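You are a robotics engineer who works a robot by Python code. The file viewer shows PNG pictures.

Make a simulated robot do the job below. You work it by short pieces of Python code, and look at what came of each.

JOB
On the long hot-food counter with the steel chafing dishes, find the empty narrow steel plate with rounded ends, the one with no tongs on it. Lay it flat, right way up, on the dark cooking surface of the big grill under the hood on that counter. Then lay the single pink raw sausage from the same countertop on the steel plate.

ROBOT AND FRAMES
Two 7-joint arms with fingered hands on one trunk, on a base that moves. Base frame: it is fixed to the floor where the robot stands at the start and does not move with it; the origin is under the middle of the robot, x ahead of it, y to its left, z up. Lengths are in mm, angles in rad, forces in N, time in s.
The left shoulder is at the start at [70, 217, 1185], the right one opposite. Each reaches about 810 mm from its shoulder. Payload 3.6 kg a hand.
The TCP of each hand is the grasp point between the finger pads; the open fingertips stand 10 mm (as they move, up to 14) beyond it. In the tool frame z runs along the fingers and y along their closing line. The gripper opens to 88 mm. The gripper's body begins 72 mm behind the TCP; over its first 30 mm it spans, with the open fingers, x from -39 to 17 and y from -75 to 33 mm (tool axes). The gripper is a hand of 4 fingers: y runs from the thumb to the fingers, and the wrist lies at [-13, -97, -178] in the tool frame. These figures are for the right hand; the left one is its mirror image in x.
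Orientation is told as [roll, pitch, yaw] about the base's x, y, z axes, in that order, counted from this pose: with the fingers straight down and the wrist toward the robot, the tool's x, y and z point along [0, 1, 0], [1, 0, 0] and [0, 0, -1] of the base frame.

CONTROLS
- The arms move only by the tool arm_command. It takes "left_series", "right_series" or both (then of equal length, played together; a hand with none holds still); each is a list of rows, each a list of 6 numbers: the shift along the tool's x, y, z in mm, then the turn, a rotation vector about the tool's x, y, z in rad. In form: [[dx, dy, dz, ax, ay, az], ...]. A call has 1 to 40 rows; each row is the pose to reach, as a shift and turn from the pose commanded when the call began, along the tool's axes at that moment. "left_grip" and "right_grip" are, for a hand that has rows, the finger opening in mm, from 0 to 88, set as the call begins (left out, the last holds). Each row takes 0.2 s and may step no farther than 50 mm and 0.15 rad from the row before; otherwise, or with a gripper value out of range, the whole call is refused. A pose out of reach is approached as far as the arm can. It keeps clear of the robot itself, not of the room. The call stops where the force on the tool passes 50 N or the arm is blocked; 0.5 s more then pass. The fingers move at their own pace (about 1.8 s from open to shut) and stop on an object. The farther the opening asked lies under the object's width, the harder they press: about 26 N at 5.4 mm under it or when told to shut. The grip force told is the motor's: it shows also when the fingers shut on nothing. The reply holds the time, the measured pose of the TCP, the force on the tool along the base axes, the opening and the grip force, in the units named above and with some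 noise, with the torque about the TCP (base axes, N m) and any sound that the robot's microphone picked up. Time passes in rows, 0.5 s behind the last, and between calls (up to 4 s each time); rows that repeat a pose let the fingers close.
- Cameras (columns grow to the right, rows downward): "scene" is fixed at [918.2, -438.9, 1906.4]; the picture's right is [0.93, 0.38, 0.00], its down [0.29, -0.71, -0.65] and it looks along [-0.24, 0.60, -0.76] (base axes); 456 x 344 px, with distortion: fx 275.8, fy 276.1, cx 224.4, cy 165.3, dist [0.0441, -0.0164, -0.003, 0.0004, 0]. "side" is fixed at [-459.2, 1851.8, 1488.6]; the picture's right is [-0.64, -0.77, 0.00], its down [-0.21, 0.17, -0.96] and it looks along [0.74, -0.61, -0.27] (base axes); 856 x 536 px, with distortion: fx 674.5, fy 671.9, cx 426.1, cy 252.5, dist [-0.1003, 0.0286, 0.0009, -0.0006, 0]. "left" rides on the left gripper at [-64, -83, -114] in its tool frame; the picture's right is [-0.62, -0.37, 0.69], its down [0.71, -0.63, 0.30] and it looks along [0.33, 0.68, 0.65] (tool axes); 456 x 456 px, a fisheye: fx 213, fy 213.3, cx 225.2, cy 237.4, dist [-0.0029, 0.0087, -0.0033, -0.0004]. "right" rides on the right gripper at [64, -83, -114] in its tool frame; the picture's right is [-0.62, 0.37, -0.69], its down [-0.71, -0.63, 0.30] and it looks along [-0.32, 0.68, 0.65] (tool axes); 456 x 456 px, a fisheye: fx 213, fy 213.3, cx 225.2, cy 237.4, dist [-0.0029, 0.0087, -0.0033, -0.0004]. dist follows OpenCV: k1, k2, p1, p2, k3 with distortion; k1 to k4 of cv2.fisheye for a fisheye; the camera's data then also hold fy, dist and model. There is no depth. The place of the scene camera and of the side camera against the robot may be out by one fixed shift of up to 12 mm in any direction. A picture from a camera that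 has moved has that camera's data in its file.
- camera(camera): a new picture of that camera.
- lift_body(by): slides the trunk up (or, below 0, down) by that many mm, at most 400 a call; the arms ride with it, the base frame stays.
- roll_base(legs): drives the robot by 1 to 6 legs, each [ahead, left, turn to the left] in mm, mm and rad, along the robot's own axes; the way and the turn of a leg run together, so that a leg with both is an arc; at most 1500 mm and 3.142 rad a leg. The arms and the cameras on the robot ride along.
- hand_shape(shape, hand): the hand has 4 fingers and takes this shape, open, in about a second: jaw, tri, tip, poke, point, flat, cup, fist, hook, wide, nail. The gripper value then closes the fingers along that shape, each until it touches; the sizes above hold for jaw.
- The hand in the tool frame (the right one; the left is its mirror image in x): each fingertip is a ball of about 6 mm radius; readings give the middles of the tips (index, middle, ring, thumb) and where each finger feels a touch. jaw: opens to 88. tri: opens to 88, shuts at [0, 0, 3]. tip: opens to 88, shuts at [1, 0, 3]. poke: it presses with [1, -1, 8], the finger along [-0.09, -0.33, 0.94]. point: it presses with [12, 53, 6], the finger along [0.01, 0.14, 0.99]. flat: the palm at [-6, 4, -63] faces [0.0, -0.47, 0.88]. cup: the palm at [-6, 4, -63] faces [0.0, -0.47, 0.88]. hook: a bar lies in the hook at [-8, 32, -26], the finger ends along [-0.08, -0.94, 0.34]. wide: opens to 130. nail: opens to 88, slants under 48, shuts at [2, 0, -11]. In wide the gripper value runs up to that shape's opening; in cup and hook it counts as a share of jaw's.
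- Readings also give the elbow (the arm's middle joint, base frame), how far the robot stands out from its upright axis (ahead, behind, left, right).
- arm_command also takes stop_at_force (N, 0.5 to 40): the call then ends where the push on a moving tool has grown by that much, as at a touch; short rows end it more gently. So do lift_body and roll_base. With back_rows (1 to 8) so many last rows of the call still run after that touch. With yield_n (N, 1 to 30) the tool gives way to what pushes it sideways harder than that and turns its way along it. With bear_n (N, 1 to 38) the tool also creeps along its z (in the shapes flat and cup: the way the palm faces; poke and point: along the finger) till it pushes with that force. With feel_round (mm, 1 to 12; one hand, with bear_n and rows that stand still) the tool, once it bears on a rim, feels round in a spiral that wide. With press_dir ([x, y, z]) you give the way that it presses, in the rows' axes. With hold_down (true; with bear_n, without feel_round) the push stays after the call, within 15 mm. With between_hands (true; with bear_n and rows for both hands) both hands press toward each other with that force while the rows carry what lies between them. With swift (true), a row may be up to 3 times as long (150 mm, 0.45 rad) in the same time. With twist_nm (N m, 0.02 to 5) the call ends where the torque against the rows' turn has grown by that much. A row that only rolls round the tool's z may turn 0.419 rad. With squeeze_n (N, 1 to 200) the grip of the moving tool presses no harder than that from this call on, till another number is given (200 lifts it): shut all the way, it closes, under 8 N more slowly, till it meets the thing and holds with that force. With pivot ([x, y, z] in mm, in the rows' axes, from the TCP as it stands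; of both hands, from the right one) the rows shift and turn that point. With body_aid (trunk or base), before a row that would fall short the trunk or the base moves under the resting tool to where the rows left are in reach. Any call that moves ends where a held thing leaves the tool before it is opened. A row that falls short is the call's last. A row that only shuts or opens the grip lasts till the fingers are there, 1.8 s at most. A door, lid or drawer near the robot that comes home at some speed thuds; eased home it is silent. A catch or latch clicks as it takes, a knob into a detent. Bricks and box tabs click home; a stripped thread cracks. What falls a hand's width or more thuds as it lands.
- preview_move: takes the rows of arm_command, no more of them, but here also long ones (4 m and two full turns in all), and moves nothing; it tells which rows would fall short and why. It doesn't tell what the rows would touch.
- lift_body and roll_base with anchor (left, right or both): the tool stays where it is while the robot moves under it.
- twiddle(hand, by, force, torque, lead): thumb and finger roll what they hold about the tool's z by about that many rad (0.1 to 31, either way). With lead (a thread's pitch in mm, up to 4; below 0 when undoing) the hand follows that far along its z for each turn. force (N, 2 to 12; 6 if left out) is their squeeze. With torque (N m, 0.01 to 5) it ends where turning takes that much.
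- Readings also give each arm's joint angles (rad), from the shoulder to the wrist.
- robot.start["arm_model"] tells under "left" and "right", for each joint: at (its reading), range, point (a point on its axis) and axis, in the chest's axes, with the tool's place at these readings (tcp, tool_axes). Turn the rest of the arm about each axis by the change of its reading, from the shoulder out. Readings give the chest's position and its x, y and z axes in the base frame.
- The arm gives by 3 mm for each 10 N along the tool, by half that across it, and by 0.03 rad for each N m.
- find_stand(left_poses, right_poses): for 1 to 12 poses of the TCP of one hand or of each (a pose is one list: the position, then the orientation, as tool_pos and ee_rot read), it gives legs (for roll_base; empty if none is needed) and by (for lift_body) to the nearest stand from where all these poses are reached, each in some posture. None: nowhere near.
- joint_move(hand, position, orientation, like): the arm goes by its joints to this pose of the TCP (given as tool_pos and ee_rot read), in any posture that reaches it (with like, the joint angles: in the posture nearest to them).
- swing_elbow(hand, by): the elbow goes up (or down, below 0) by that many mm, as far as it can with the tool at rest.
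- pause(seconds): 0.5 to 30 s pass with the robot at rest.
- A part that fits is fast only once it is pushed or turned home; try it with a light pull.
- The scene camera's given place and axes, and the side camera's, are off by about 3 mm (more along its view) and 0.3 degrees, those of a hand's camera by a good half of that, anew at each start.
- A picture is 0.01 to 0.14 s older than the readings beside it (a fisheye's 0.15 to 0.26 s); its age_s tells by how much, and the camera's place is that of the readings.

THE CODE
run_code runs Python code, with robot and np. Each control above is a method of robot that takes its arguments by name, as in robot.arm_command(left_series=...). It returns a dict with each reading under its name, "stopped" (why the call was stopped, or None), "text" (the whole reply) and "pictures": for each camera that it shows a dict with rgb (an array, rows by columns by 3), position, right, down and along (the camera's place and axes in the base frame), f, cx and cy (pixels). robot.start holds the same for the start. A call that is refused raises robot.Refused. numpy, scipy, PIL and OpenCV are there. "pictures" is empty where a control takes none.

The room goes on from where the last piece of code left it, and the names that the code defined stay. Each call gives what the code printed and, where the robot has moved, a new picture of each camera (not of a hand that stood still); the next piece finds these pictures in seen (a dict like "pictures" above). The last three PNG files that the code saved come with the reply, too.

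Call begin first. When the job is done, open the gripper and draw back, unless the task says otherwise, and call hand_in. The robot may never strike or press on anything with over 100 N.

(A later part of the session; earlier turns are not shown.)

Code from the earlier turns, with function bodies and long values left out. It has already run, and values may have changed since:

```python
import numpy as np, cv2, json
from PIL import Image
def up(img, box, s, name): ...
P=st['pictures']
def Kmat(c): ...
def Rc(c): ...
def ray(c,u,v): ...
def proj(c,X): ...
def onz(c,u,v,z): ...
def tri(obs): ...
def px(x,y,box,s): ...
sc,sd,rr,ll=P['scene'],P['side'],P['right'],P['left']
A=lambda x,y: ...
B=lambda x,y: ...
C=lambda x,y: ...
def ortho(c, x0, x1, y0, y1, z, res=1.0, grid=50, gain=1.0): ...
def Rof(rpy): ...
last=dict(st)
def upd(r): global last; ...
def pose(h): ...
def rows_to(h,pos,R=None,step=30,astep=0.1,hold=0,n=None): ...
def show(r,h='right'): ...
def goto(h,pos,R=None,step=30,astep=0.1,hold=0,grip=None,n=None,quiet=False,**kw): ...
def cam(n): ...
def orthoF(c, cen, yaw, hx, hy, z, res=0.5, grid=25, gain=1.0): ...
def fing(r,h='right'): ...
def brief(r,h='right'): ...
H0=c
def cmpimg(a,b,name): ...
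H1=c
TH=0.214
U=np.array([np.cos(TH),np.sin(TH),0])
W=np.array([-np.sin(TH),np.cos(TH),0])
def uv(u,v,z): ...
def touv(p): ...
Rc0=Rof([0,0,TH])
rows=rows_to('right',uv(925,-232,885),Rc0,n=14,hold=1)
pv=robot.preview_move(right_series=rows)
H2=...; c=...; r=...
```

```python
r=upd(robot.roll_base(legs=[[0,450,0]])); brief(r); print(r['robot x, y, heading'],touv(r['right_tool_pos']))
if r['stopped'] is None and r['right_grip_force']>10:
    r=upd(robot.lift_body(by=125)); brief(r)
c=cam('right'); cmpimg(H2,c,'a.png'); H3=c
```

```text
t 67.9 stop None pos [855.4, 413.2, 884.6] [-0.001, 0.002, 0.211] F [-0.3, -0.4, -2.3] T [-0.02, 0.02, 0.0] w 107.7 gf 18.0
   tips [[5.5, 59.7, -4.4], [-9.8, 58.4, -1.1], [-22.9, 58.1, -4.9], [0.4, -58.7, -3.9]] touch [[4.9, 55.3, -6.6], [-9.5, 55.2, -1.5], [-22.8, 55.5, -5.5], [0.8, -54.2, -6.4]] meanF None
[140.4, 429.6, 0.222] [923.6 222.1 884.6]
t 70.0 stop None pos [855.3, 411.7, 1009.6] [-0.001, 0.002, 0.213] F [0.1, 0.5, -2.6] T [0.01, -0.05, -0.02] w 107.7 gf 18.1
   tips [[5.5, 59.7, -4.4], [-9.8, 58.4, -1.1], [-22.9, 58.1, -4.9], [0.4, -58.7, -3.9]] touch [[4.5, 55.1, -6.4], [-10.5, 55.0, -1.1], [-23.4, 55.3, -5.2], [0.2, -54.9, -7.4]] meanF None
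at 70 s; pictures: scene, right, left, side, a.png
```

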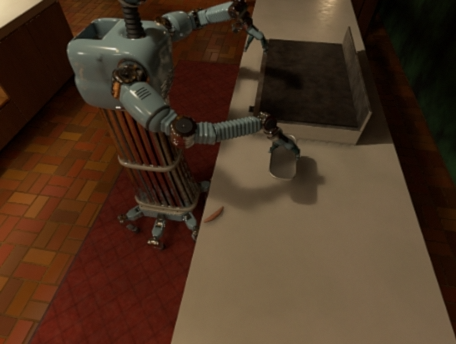

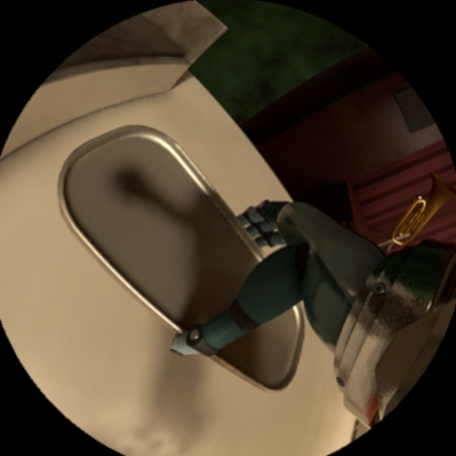

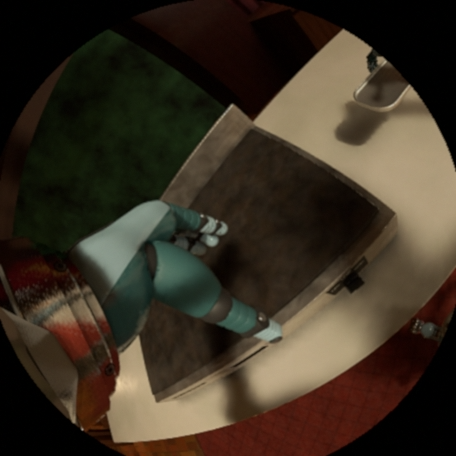

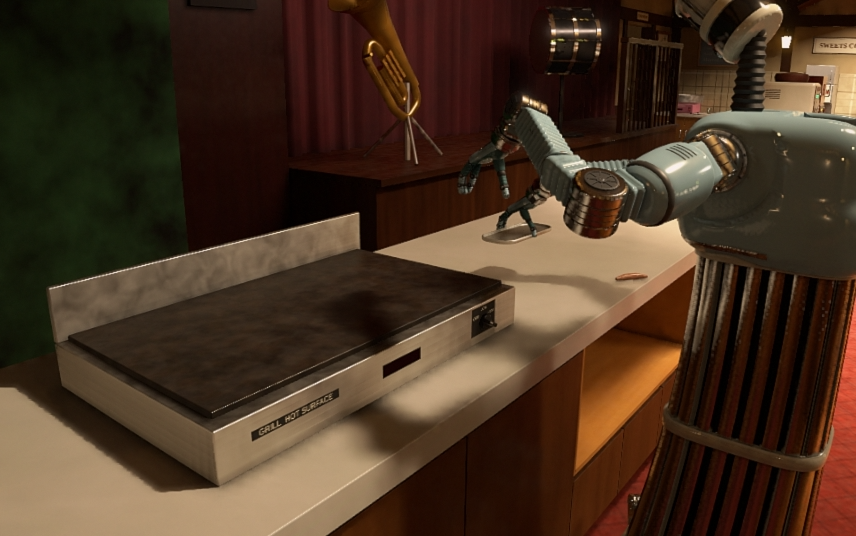

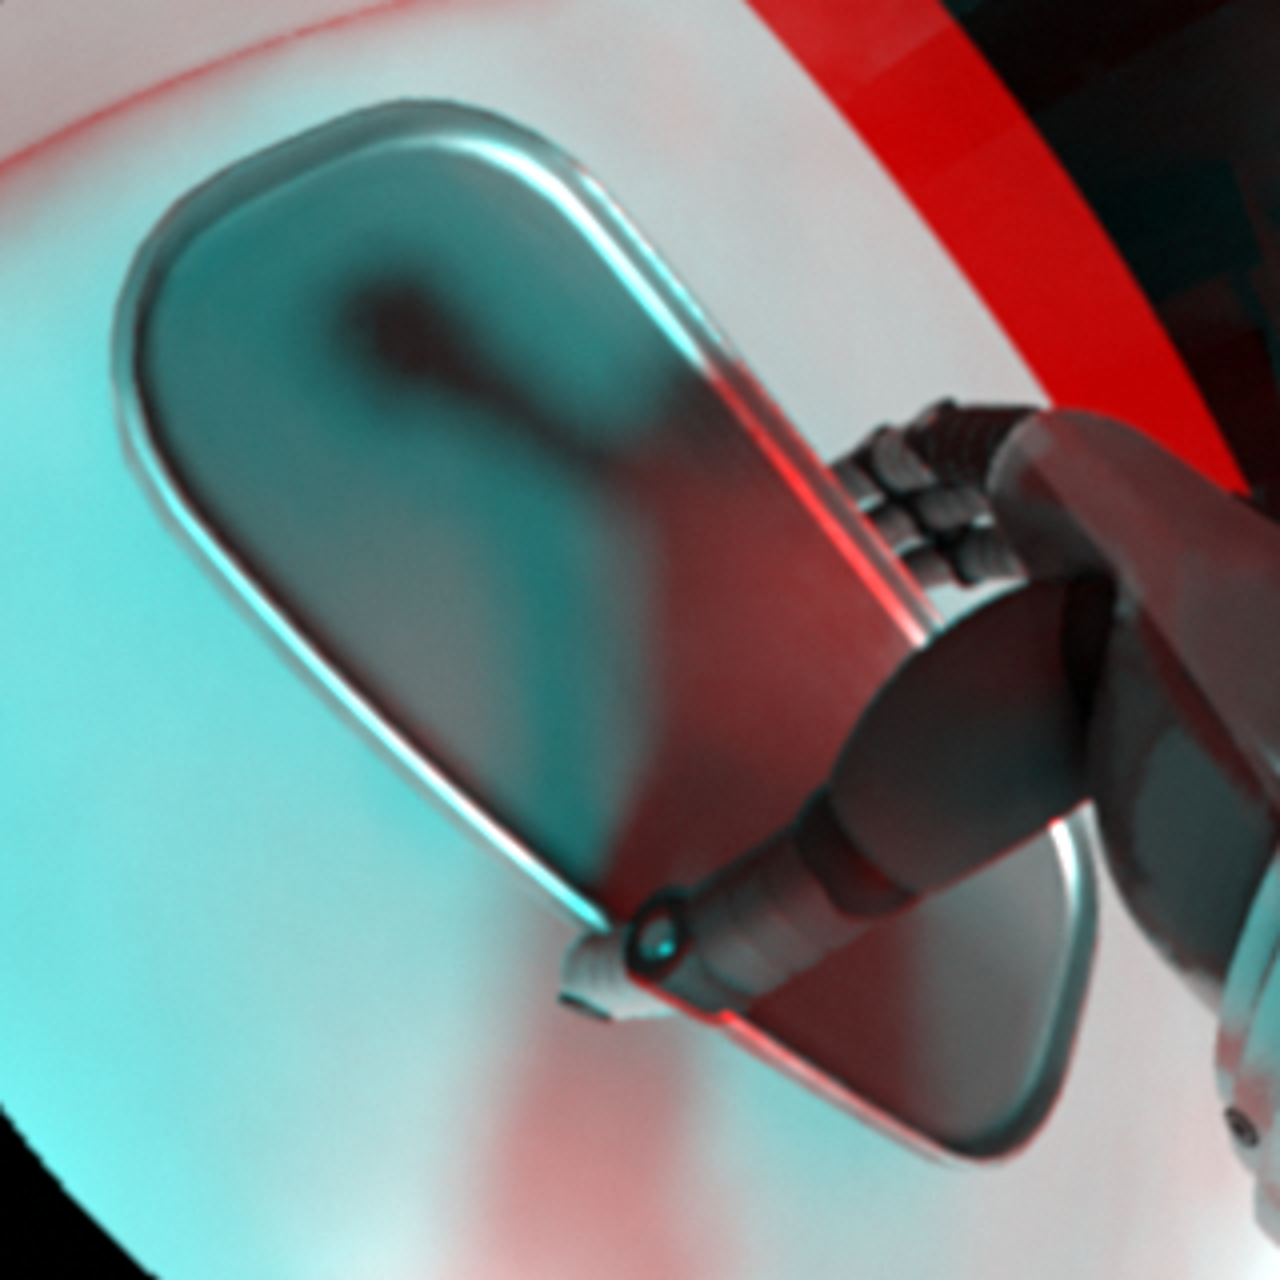

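```python
Lc,Rc_=seen['left'],seen['right']
X,e=tri([(Lc,252,127),(Rc_,185,55),A(1076,383),(sd,361,249)]); print(X,e,touv(X))
X2,e=tri([(Lc,378,209),A(776,352),(sd,501,281)]); print(X2,e,touv(X2))
if max(X[2],X2[2])<980:
    r=upd(robot.roll_base(legs=[[4,620,0]])); brief(r); print(r['robot x, y, heading'],touv(r['right_tool_pos']))
    c=cam('right'); cmpimg(H3,c,'a.png'); H4=c
```

```text
[1146.5  772.8  966.3] [3.8, 3.1, 5.7, 4.2] [1284.5  511.7  966.3]
[663.4 673.6 965.9] [4.4, 4.4, 4.8] [791.3 517.3 965.9]
t 78.9 stop None pos [725.8, 1017.7, 1012.0] [-0.003, 0.001, 0.211] F [0.1, -0.2, -1.2] T [0.02, 0.0, 0.0] w 108.3 gf 17.9
   tips [[5.3, 60.1, -4.9], [-9.3, 59.0, -1.0], [-22.9, 58.1, -4.9], [0.4, -58.7, -3.9]] touch [[4.0, 56.2, -5.8], [-8.8, 55.1, -0.4], [-23.9, 55.4, -5.5], [-0.5, -53.2, -5.5]] meanF None
[15.1, 1036.4, 0.215] [ 925.4  840.3 1012. ]
at 79 s; pictures: scene, right, left, side, a.png
```

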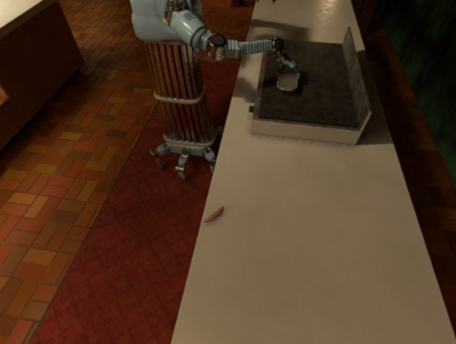

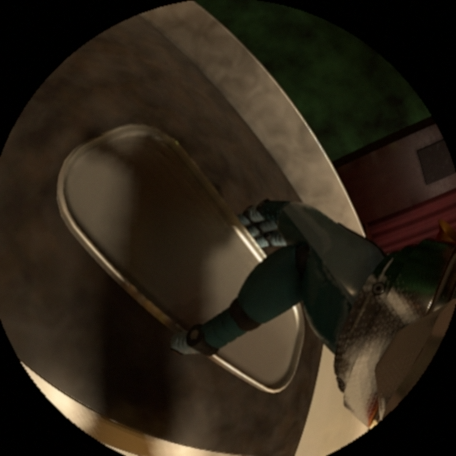

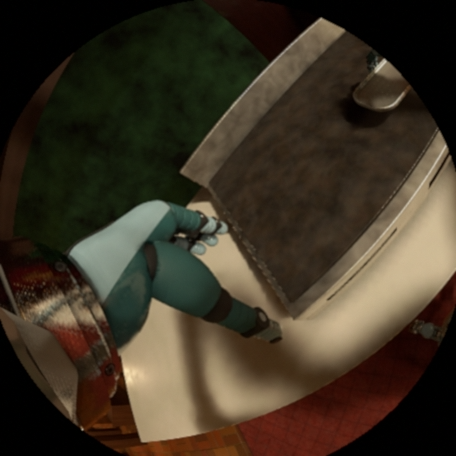

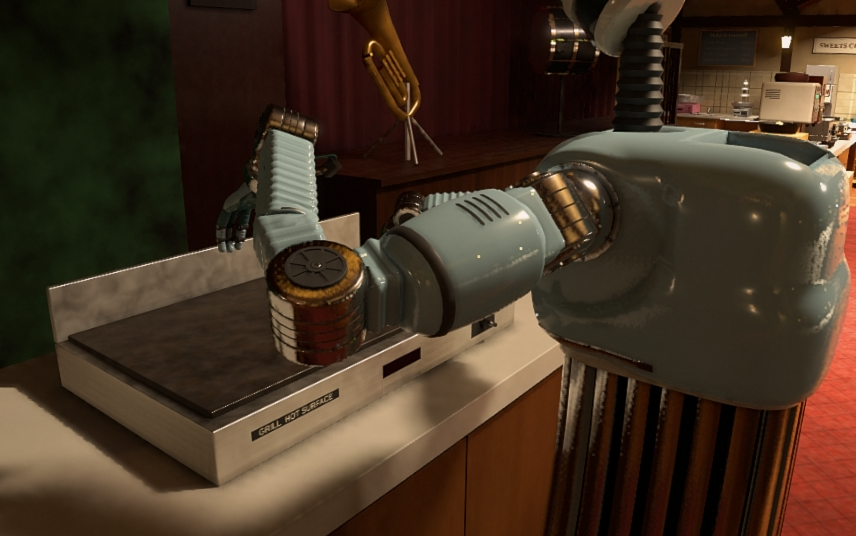

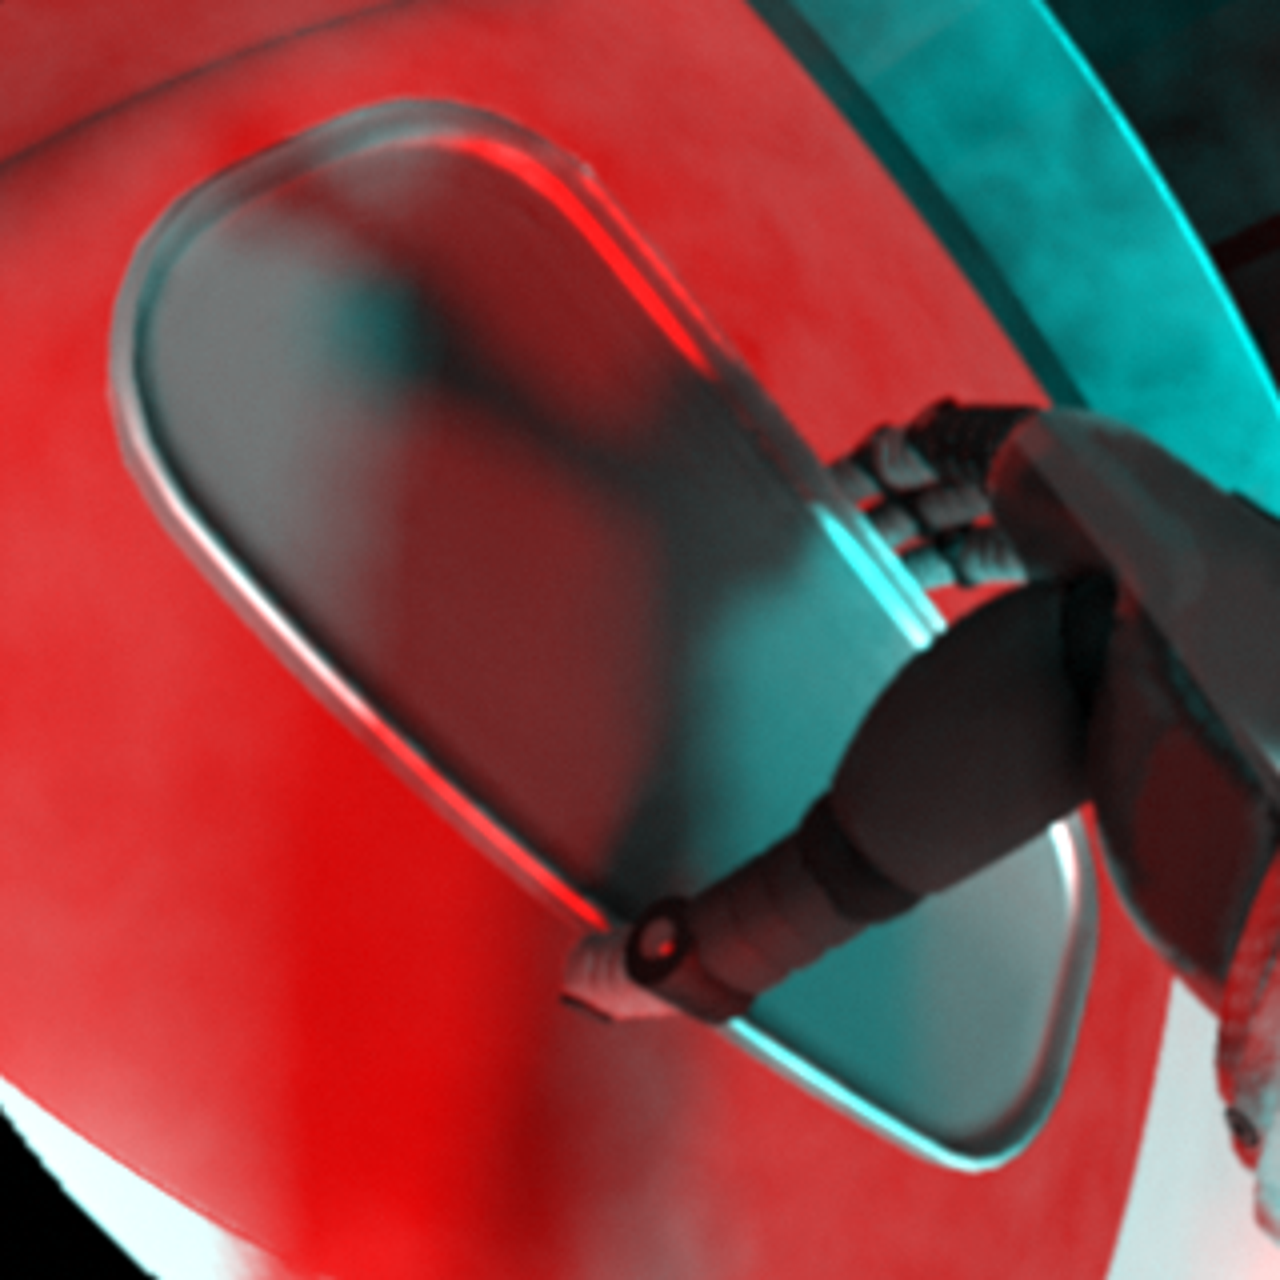

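```python
r=goto('right',uv(935,840,986),Rc0,step=8,hold=1,quiet=True); brief(r)
r=upd(robot.arm_command(right_series=[[0,0,float(z),0,0,0] for z in np.arange(1.5,31,1.5)],stop_at_force=1.8)); brief(r)
r=upd(robot.pause(seconds=1)); brief(r)
c=cam('right'); cmpimg(H4,c,'a.png')
up(np.clip(cam('left')['rgb']*1.4,0,255).astype(np.uint8),(310,30,450,170),8,'b.png')
```

```text
t 80.4 stop None pos [734.8, 1017.9, 983.3] [-0.001, 0.002, 0.211] F [0.2, 0.1, -1.8] T [-0.03, 0.02, -0.01] w 108.4 gf 17.8
   tips [[5.3, 60.1, -4.9], [-9.3, 59.0, -1.0], [-22.9, 58.1, -4.9], [0.4, -58.7, -3.9]] touch [[5.2, 56.7, -5.8], [-9.2, 54.8, -1.0], [-22.5, 55.0, -4.6], [0.0, -53.5, -6.5]] meanF None
t 83.3 stop stopped in row 12 (right hand): the force on the tool changed by as much as was asked; the commanded pose now lies on the row's line, as far along as the tool got pos [735.7, 1018.0, 970.9] [-0.001, 0.001, 0.211] F [0.8, 0.4, 1.2] T [-0.04, 0.11, -0.02] w 107.8 gf 18.2
   tips [[4.4, 60.2, -5.2], [-10.3, 58.7, -2.3], [-22.9, 58.1, -4.9], [-0.7, -58.3, -3.0]] touch [[4.6, 55.5, -6.1], [-10.0, 55.5, -1.7], [-23.1, 55.0, -5.4], [-0.1, -53.8, -6.0]] meanF None
t 84.3 stop None pos [735.5, 1018.0, 971.2] [-0.001, 0.004, 0.211] F [-0.3, 0.6, 0.5] T [-0.07, 0.11, -0.06] w 107.9 gf 17.8
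   tips [[4.4, 60.2, -5.2], [-10.3, 58.7, -2.3], [-22.9, 58.1, -4.9], [-0.7, -58.3, -3.0]] touch [[5.1, 55.4, -5.1], [-9.0, 55.5, -2.2], [-23.4, 55.1, -5.4], [0.1, -54.0, -4.7]] meanF [0.2, 0.27, 0.52]
at 84 s; pictures: scene, right, side, a.png, b.png
```

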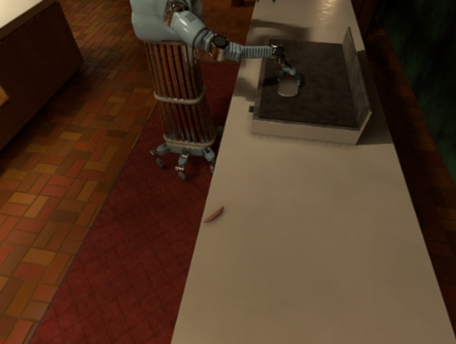

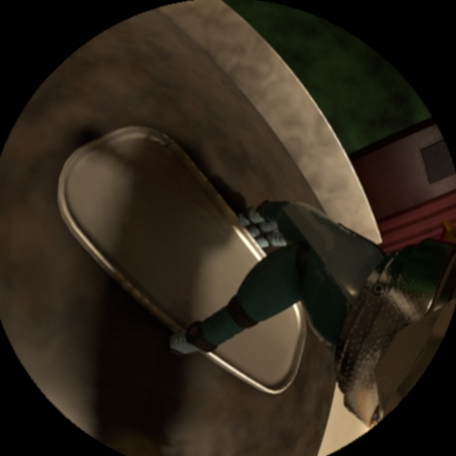

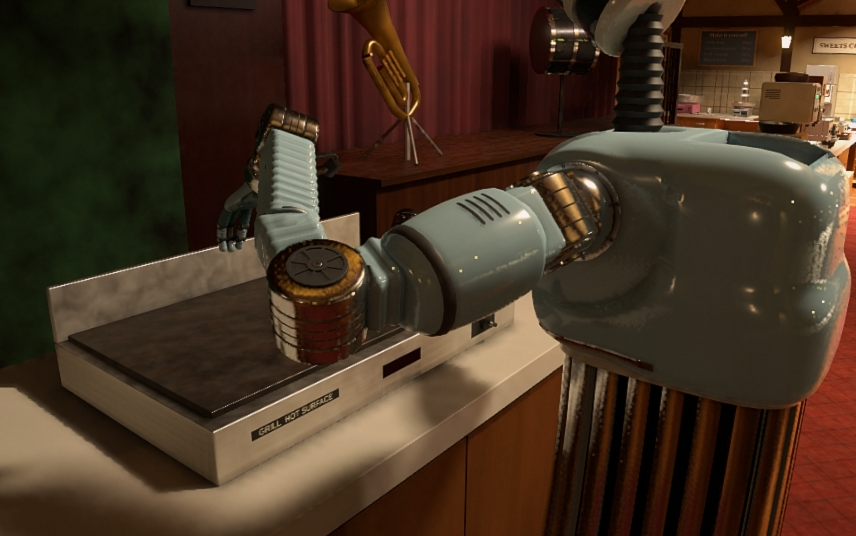

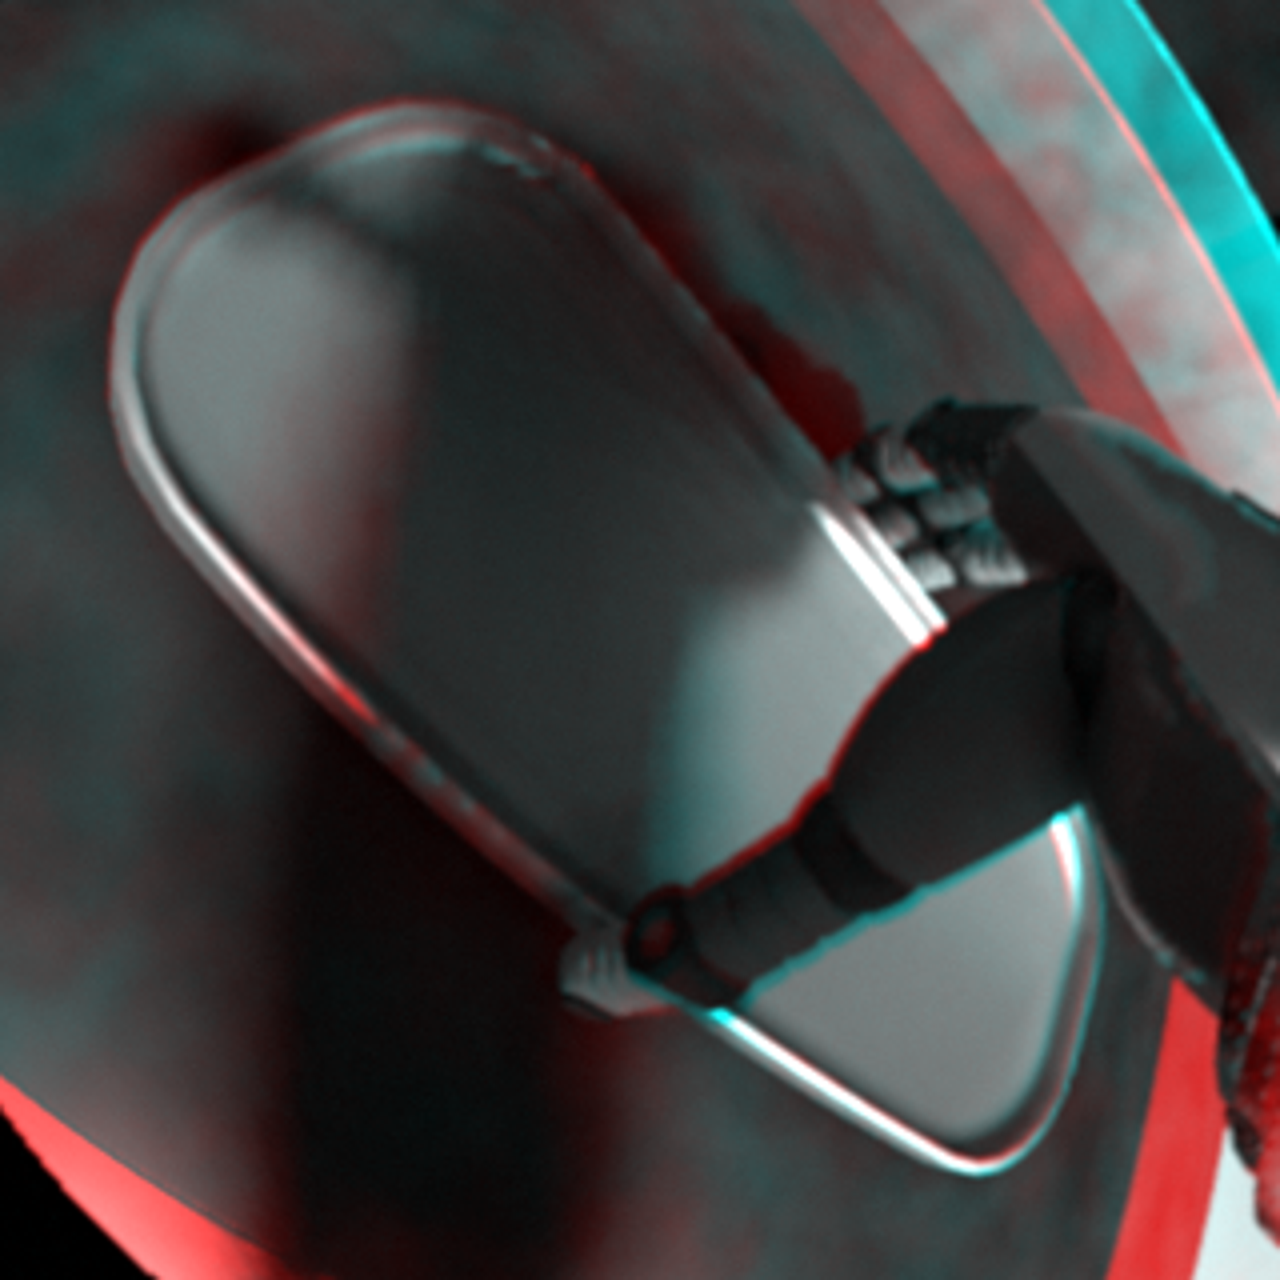

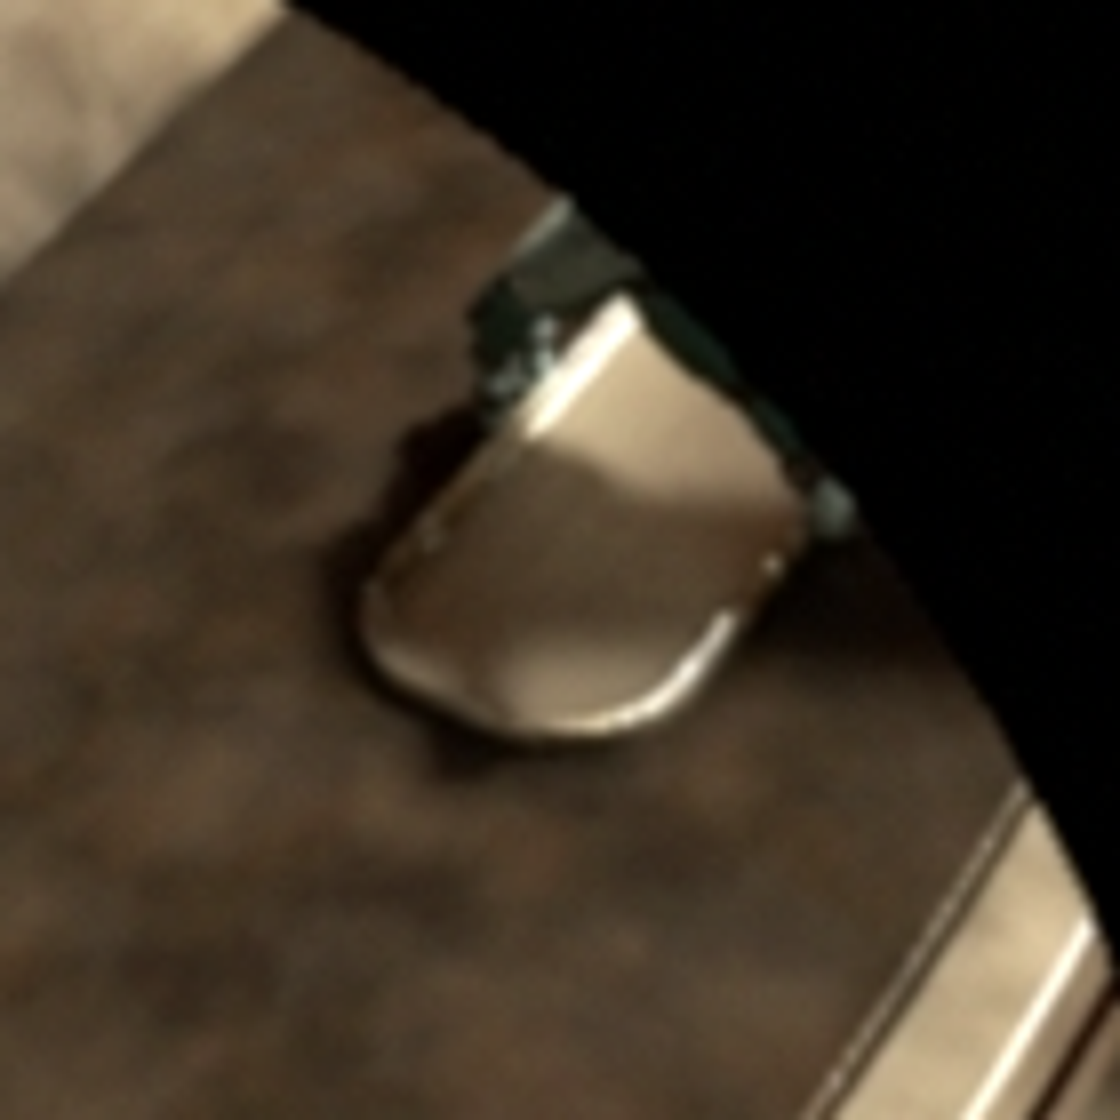

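```python
PL=np.array(last['right_tool_pos'])
r=upd(robot.arm_command(right_series=[[0]*6]*6,right_grip=126)); brief(r)
r=upd(robot.arm_command(right_series=[[0,0,-z,0,0,0] for z in (4,10,20,35,55,75,90,90,90)])); brief(r)
c=cam('right'); VP=[c]
Image.fromarray(orthoF(c,PL,TH,220,170,977,res=0.4,gain=1.6)).save('a.png')
```

```text
t 86.7 stop None pos [735.5, 1019.6, 971.4] [-0.001, 0.001, 0.211] F [1.2, -0.1, -0.4] T [-0.03, -0.01, 0.0] w 126.7 gf 0.1
   tips [[5.1, 68.3, -11.2], [-8.5, 68.8, -10.2], [-23.5, 69.3, -13.0], [0.3, -69.2, -10.7]] touch None meanF [-0.01, 0.03, 0.32]
t 88.6 stop None pos [734.9, 1018.1, 1061.1] [-0.001, 0.001, 0.211] F [-0.2, -0.4, -0.7] T [0.02, -0.04, -0.05] w 126.7 gf 0.1
   tips [[5.1, 68.3, -11.2], [-8.5, 68.8, -10.2], [-23.5, 69.3, -13.0], [0.3, -69.2, -10.7]] touch None meanF [-0.23, -0.31, 0.28]
at 89 s; pictures: scene, right, side, a.png
```

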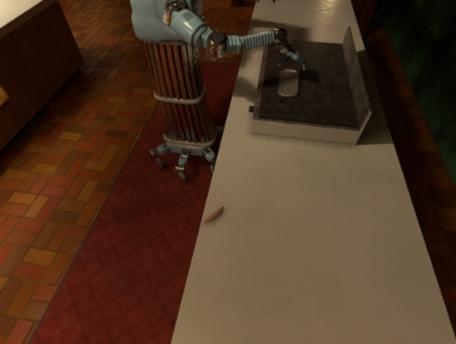

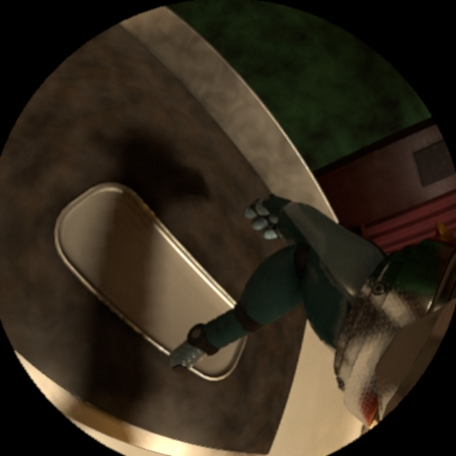

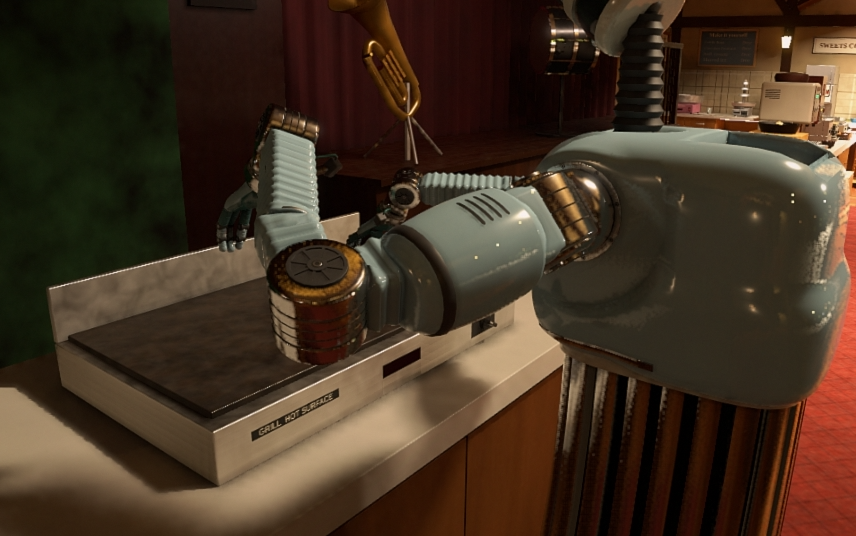

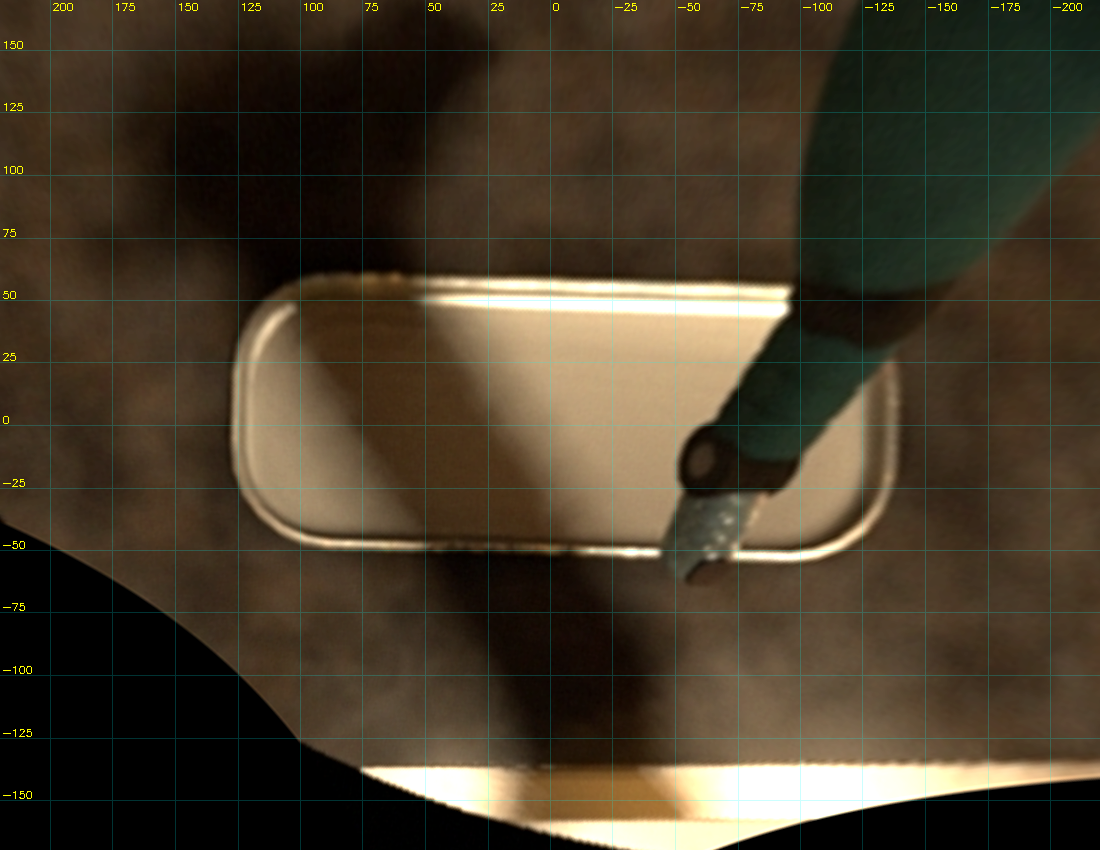

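```python
PLC=PL+3*U-6*W; print(touv(PLC))
r=upd(robot.roll_base(legs=[[0,-720,0]])); print(r['stopped'],r['robot x, y, heading'],touv(r['right_tool_pos']))
r=upd(robot.hand_shape(shape='jaw',hand='right'))
Rs=Rof([0,0,-0.46])
print(robot.preview_move(right_series=rows_to('right',[656,100,862],Rs,n=8))['text'])
rows=rows_to('right',[656,100,990],Rs,step=25,astep=0.07,hold=3)
pv=robot.preview_move(right_series=rows); print(pv['text'])
if 'short' not in pv['text']:
    r=upd(robot.arm_command(right_series=rows)); show(r)
c=cam('right'); VS=[c]
up(c['rgb'],(0,0,456,456),3,'a.png')
```

```text
[937.9 832.6 971.2]
None [163.6, 329.4, 0.211] [ 935.4  114.7 1060.5]
every row is in reach
right fingertips at the last pose, as now bent (base frame): [[702.0, 82.0, 860.0], [696.0, 69.0, 859.0], [692.0, 56.0, 862.0], [610.0, 123.0, 861.0]]
every row is in reach
right fingertips at the last pose, as now bent (base frame): [[702.0, 82.0, 988.0], [697.0, 69.0, 987.0], [691.0, 56.0, 990.0], [611.0, 122.0, 989.0]]
t 103.2 stopped None
   tool_pos [656.2, 100.1, 989.5];   ee_rot [-0.001, -0.003, -0.459];   wrist_force [0.9, -0.6, -0.2];   ft_torque [0.0, -0.01, 0.02];   grip_width 80.4;   grip_force 0.0;   elbow [389.0, -117.1, 1271.6];   joint angles [0.757, 1.442, -1.232, 2.232, 0.518, -1.292, 1.703];
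    left_mean force [0.15, 0.08, -0.11]
    right_mean force [-0.09, -0.04, 0.17]
    right joints allow a turn about the tool's z of [1.571, -0.873]
at 103 s; pictures: scene, right, left, side, a.png
```

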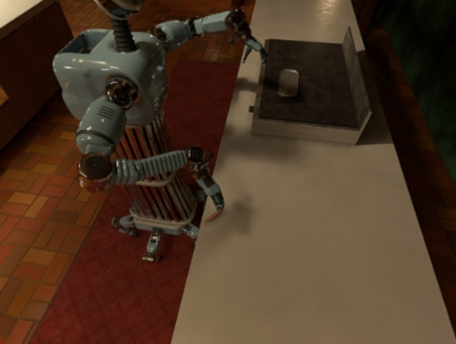

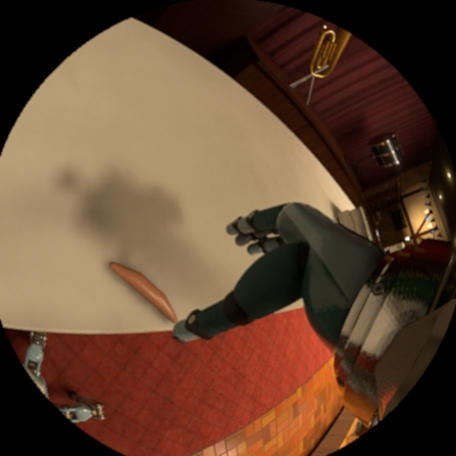

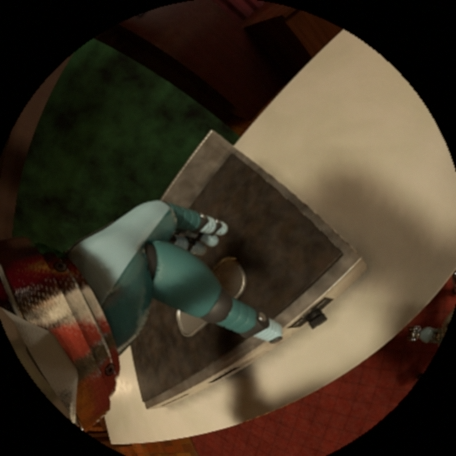

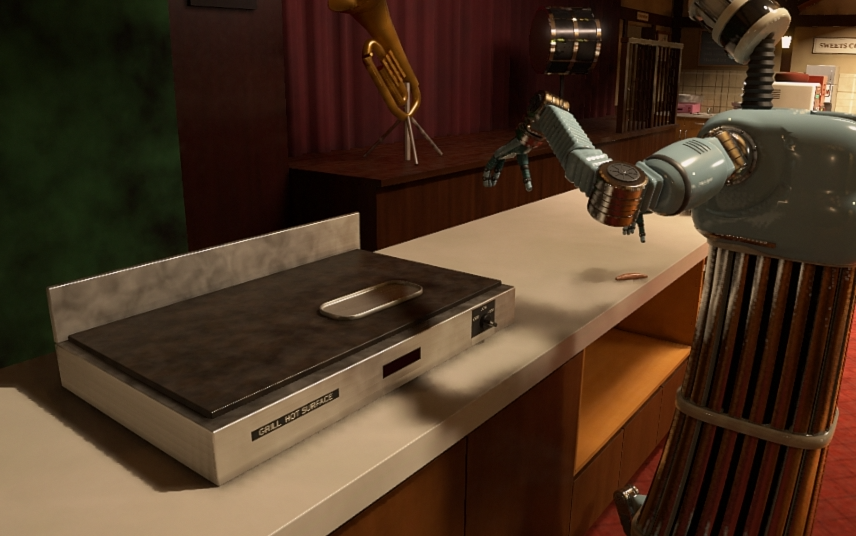

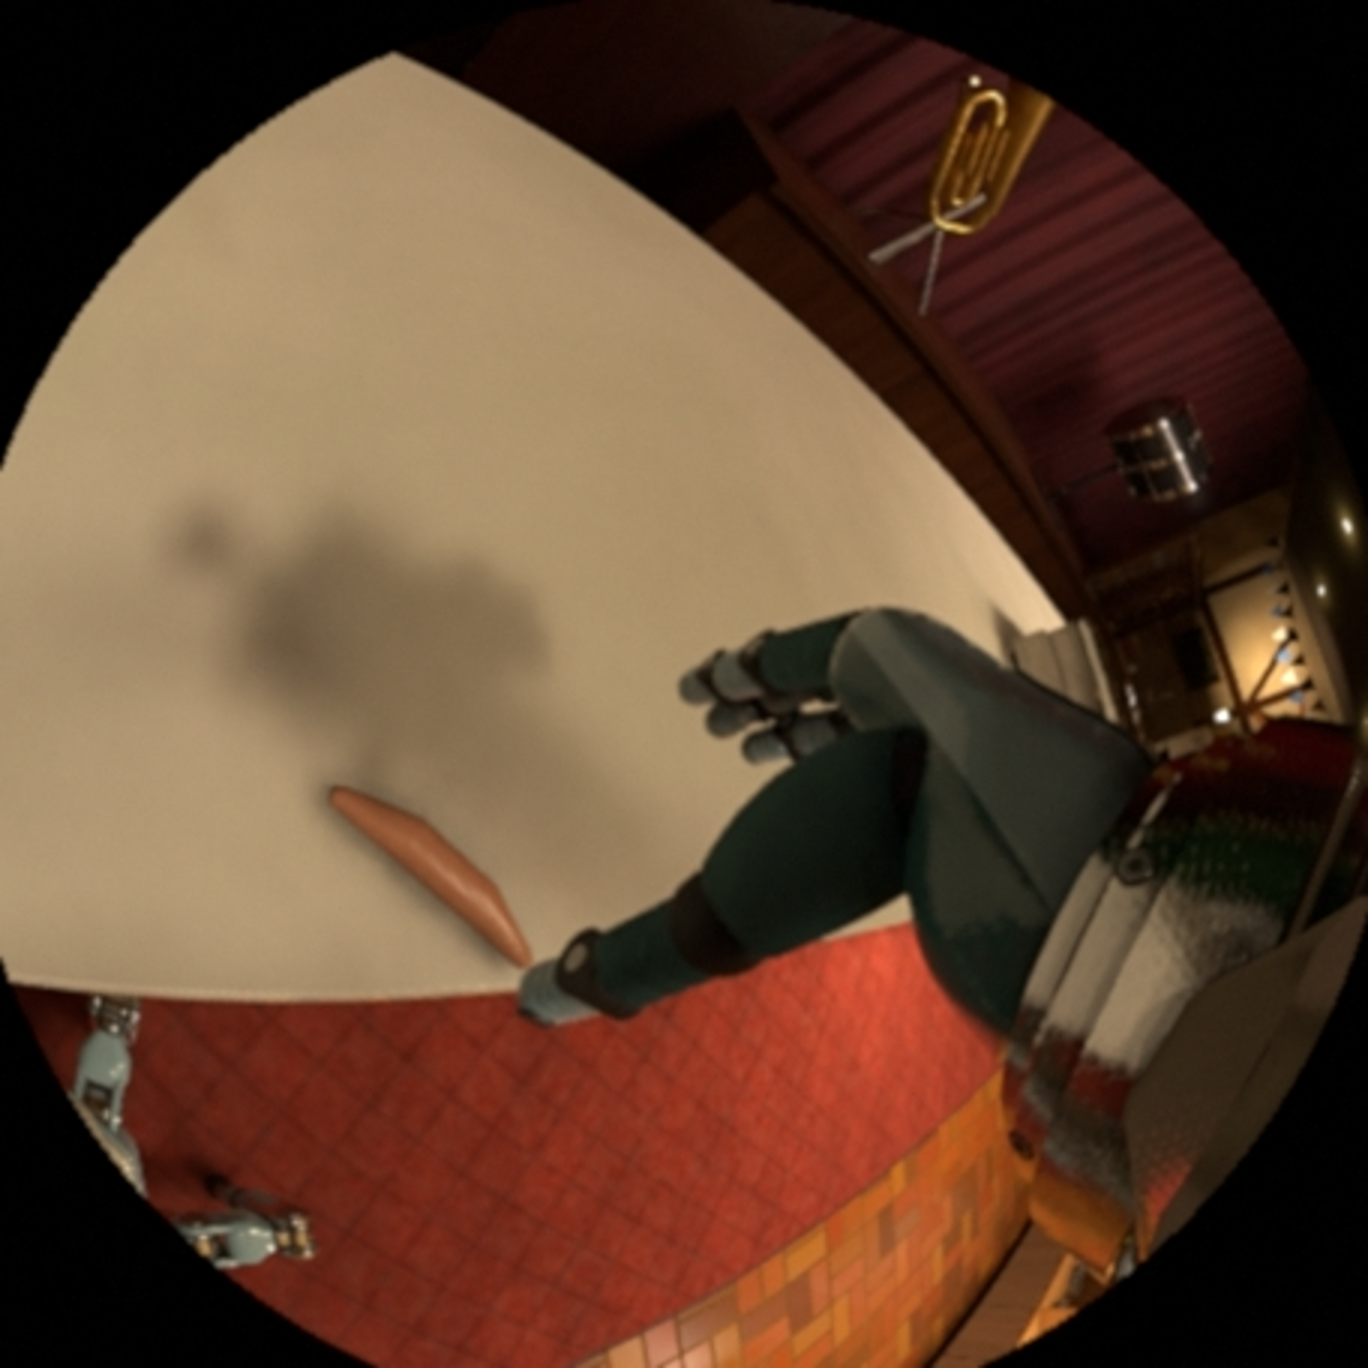

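```python
r=goto('right',[625,85,925],Rs,step=20,hold=4,grip=50,quiet=True); brief(r)
VS.append(cam('right'))
r=goto('right',[657,100,900],Rs,step=15,hold=4,quiet=True); brief(r)
VS.append(cam('right'))
def saus(c):
    im=c['rgb'].astype(float); im=cv2.resize(im,None,fx=4,fy=4,interpolation=cv2.INTER_CUBIC)
    return im
ims=[np.vstack([orthoF(c,[657,100],-0.46,80,35,z,res=0.25,grid=10,gain=1.3) for c in VS+[P['right']]]) for z in (855,860)]
Image.fromarray(np.hstack(ims)).save('a.png')
up(VS[-1]['rgb'],(0,0,456,456),3,'b.png')
```

```text
t 107.0 stop None pos [624.6, 83.0, 925.0] [0.004, 0.004, -0.457] F [-0.8, 0.3, 0.5] T [0.02, -0.02, 0.03] w 49.3 gf 0.0
   tips [[5.0, 30.8, 2.5], [-9.3, 30.9, 2.7], [-22.4, 31.5, -0.3], [-0.4, -30.3, 2.1]] touch None meanF [-0.02, -0.11, 0.07]
t 108.5 stop None pos [656.9, 101.8, 900.0] [-0.003, -0.001, -0.467] F [-0.1, 0.7, -0.5] T [0.0, 0.02, 0.0] w 49.3 gf 0.1
   tips [[5.0, 30.8, 2.5], [-9.3, 30.9, 2.7], [-22.4, 31.5, -0.3], [-0.4, -30.3, 2.1]] touch None meanF [-0.04, -0.04, -0.12]
at 109 s; pictures: scene, right, side, a.png, b.png
```

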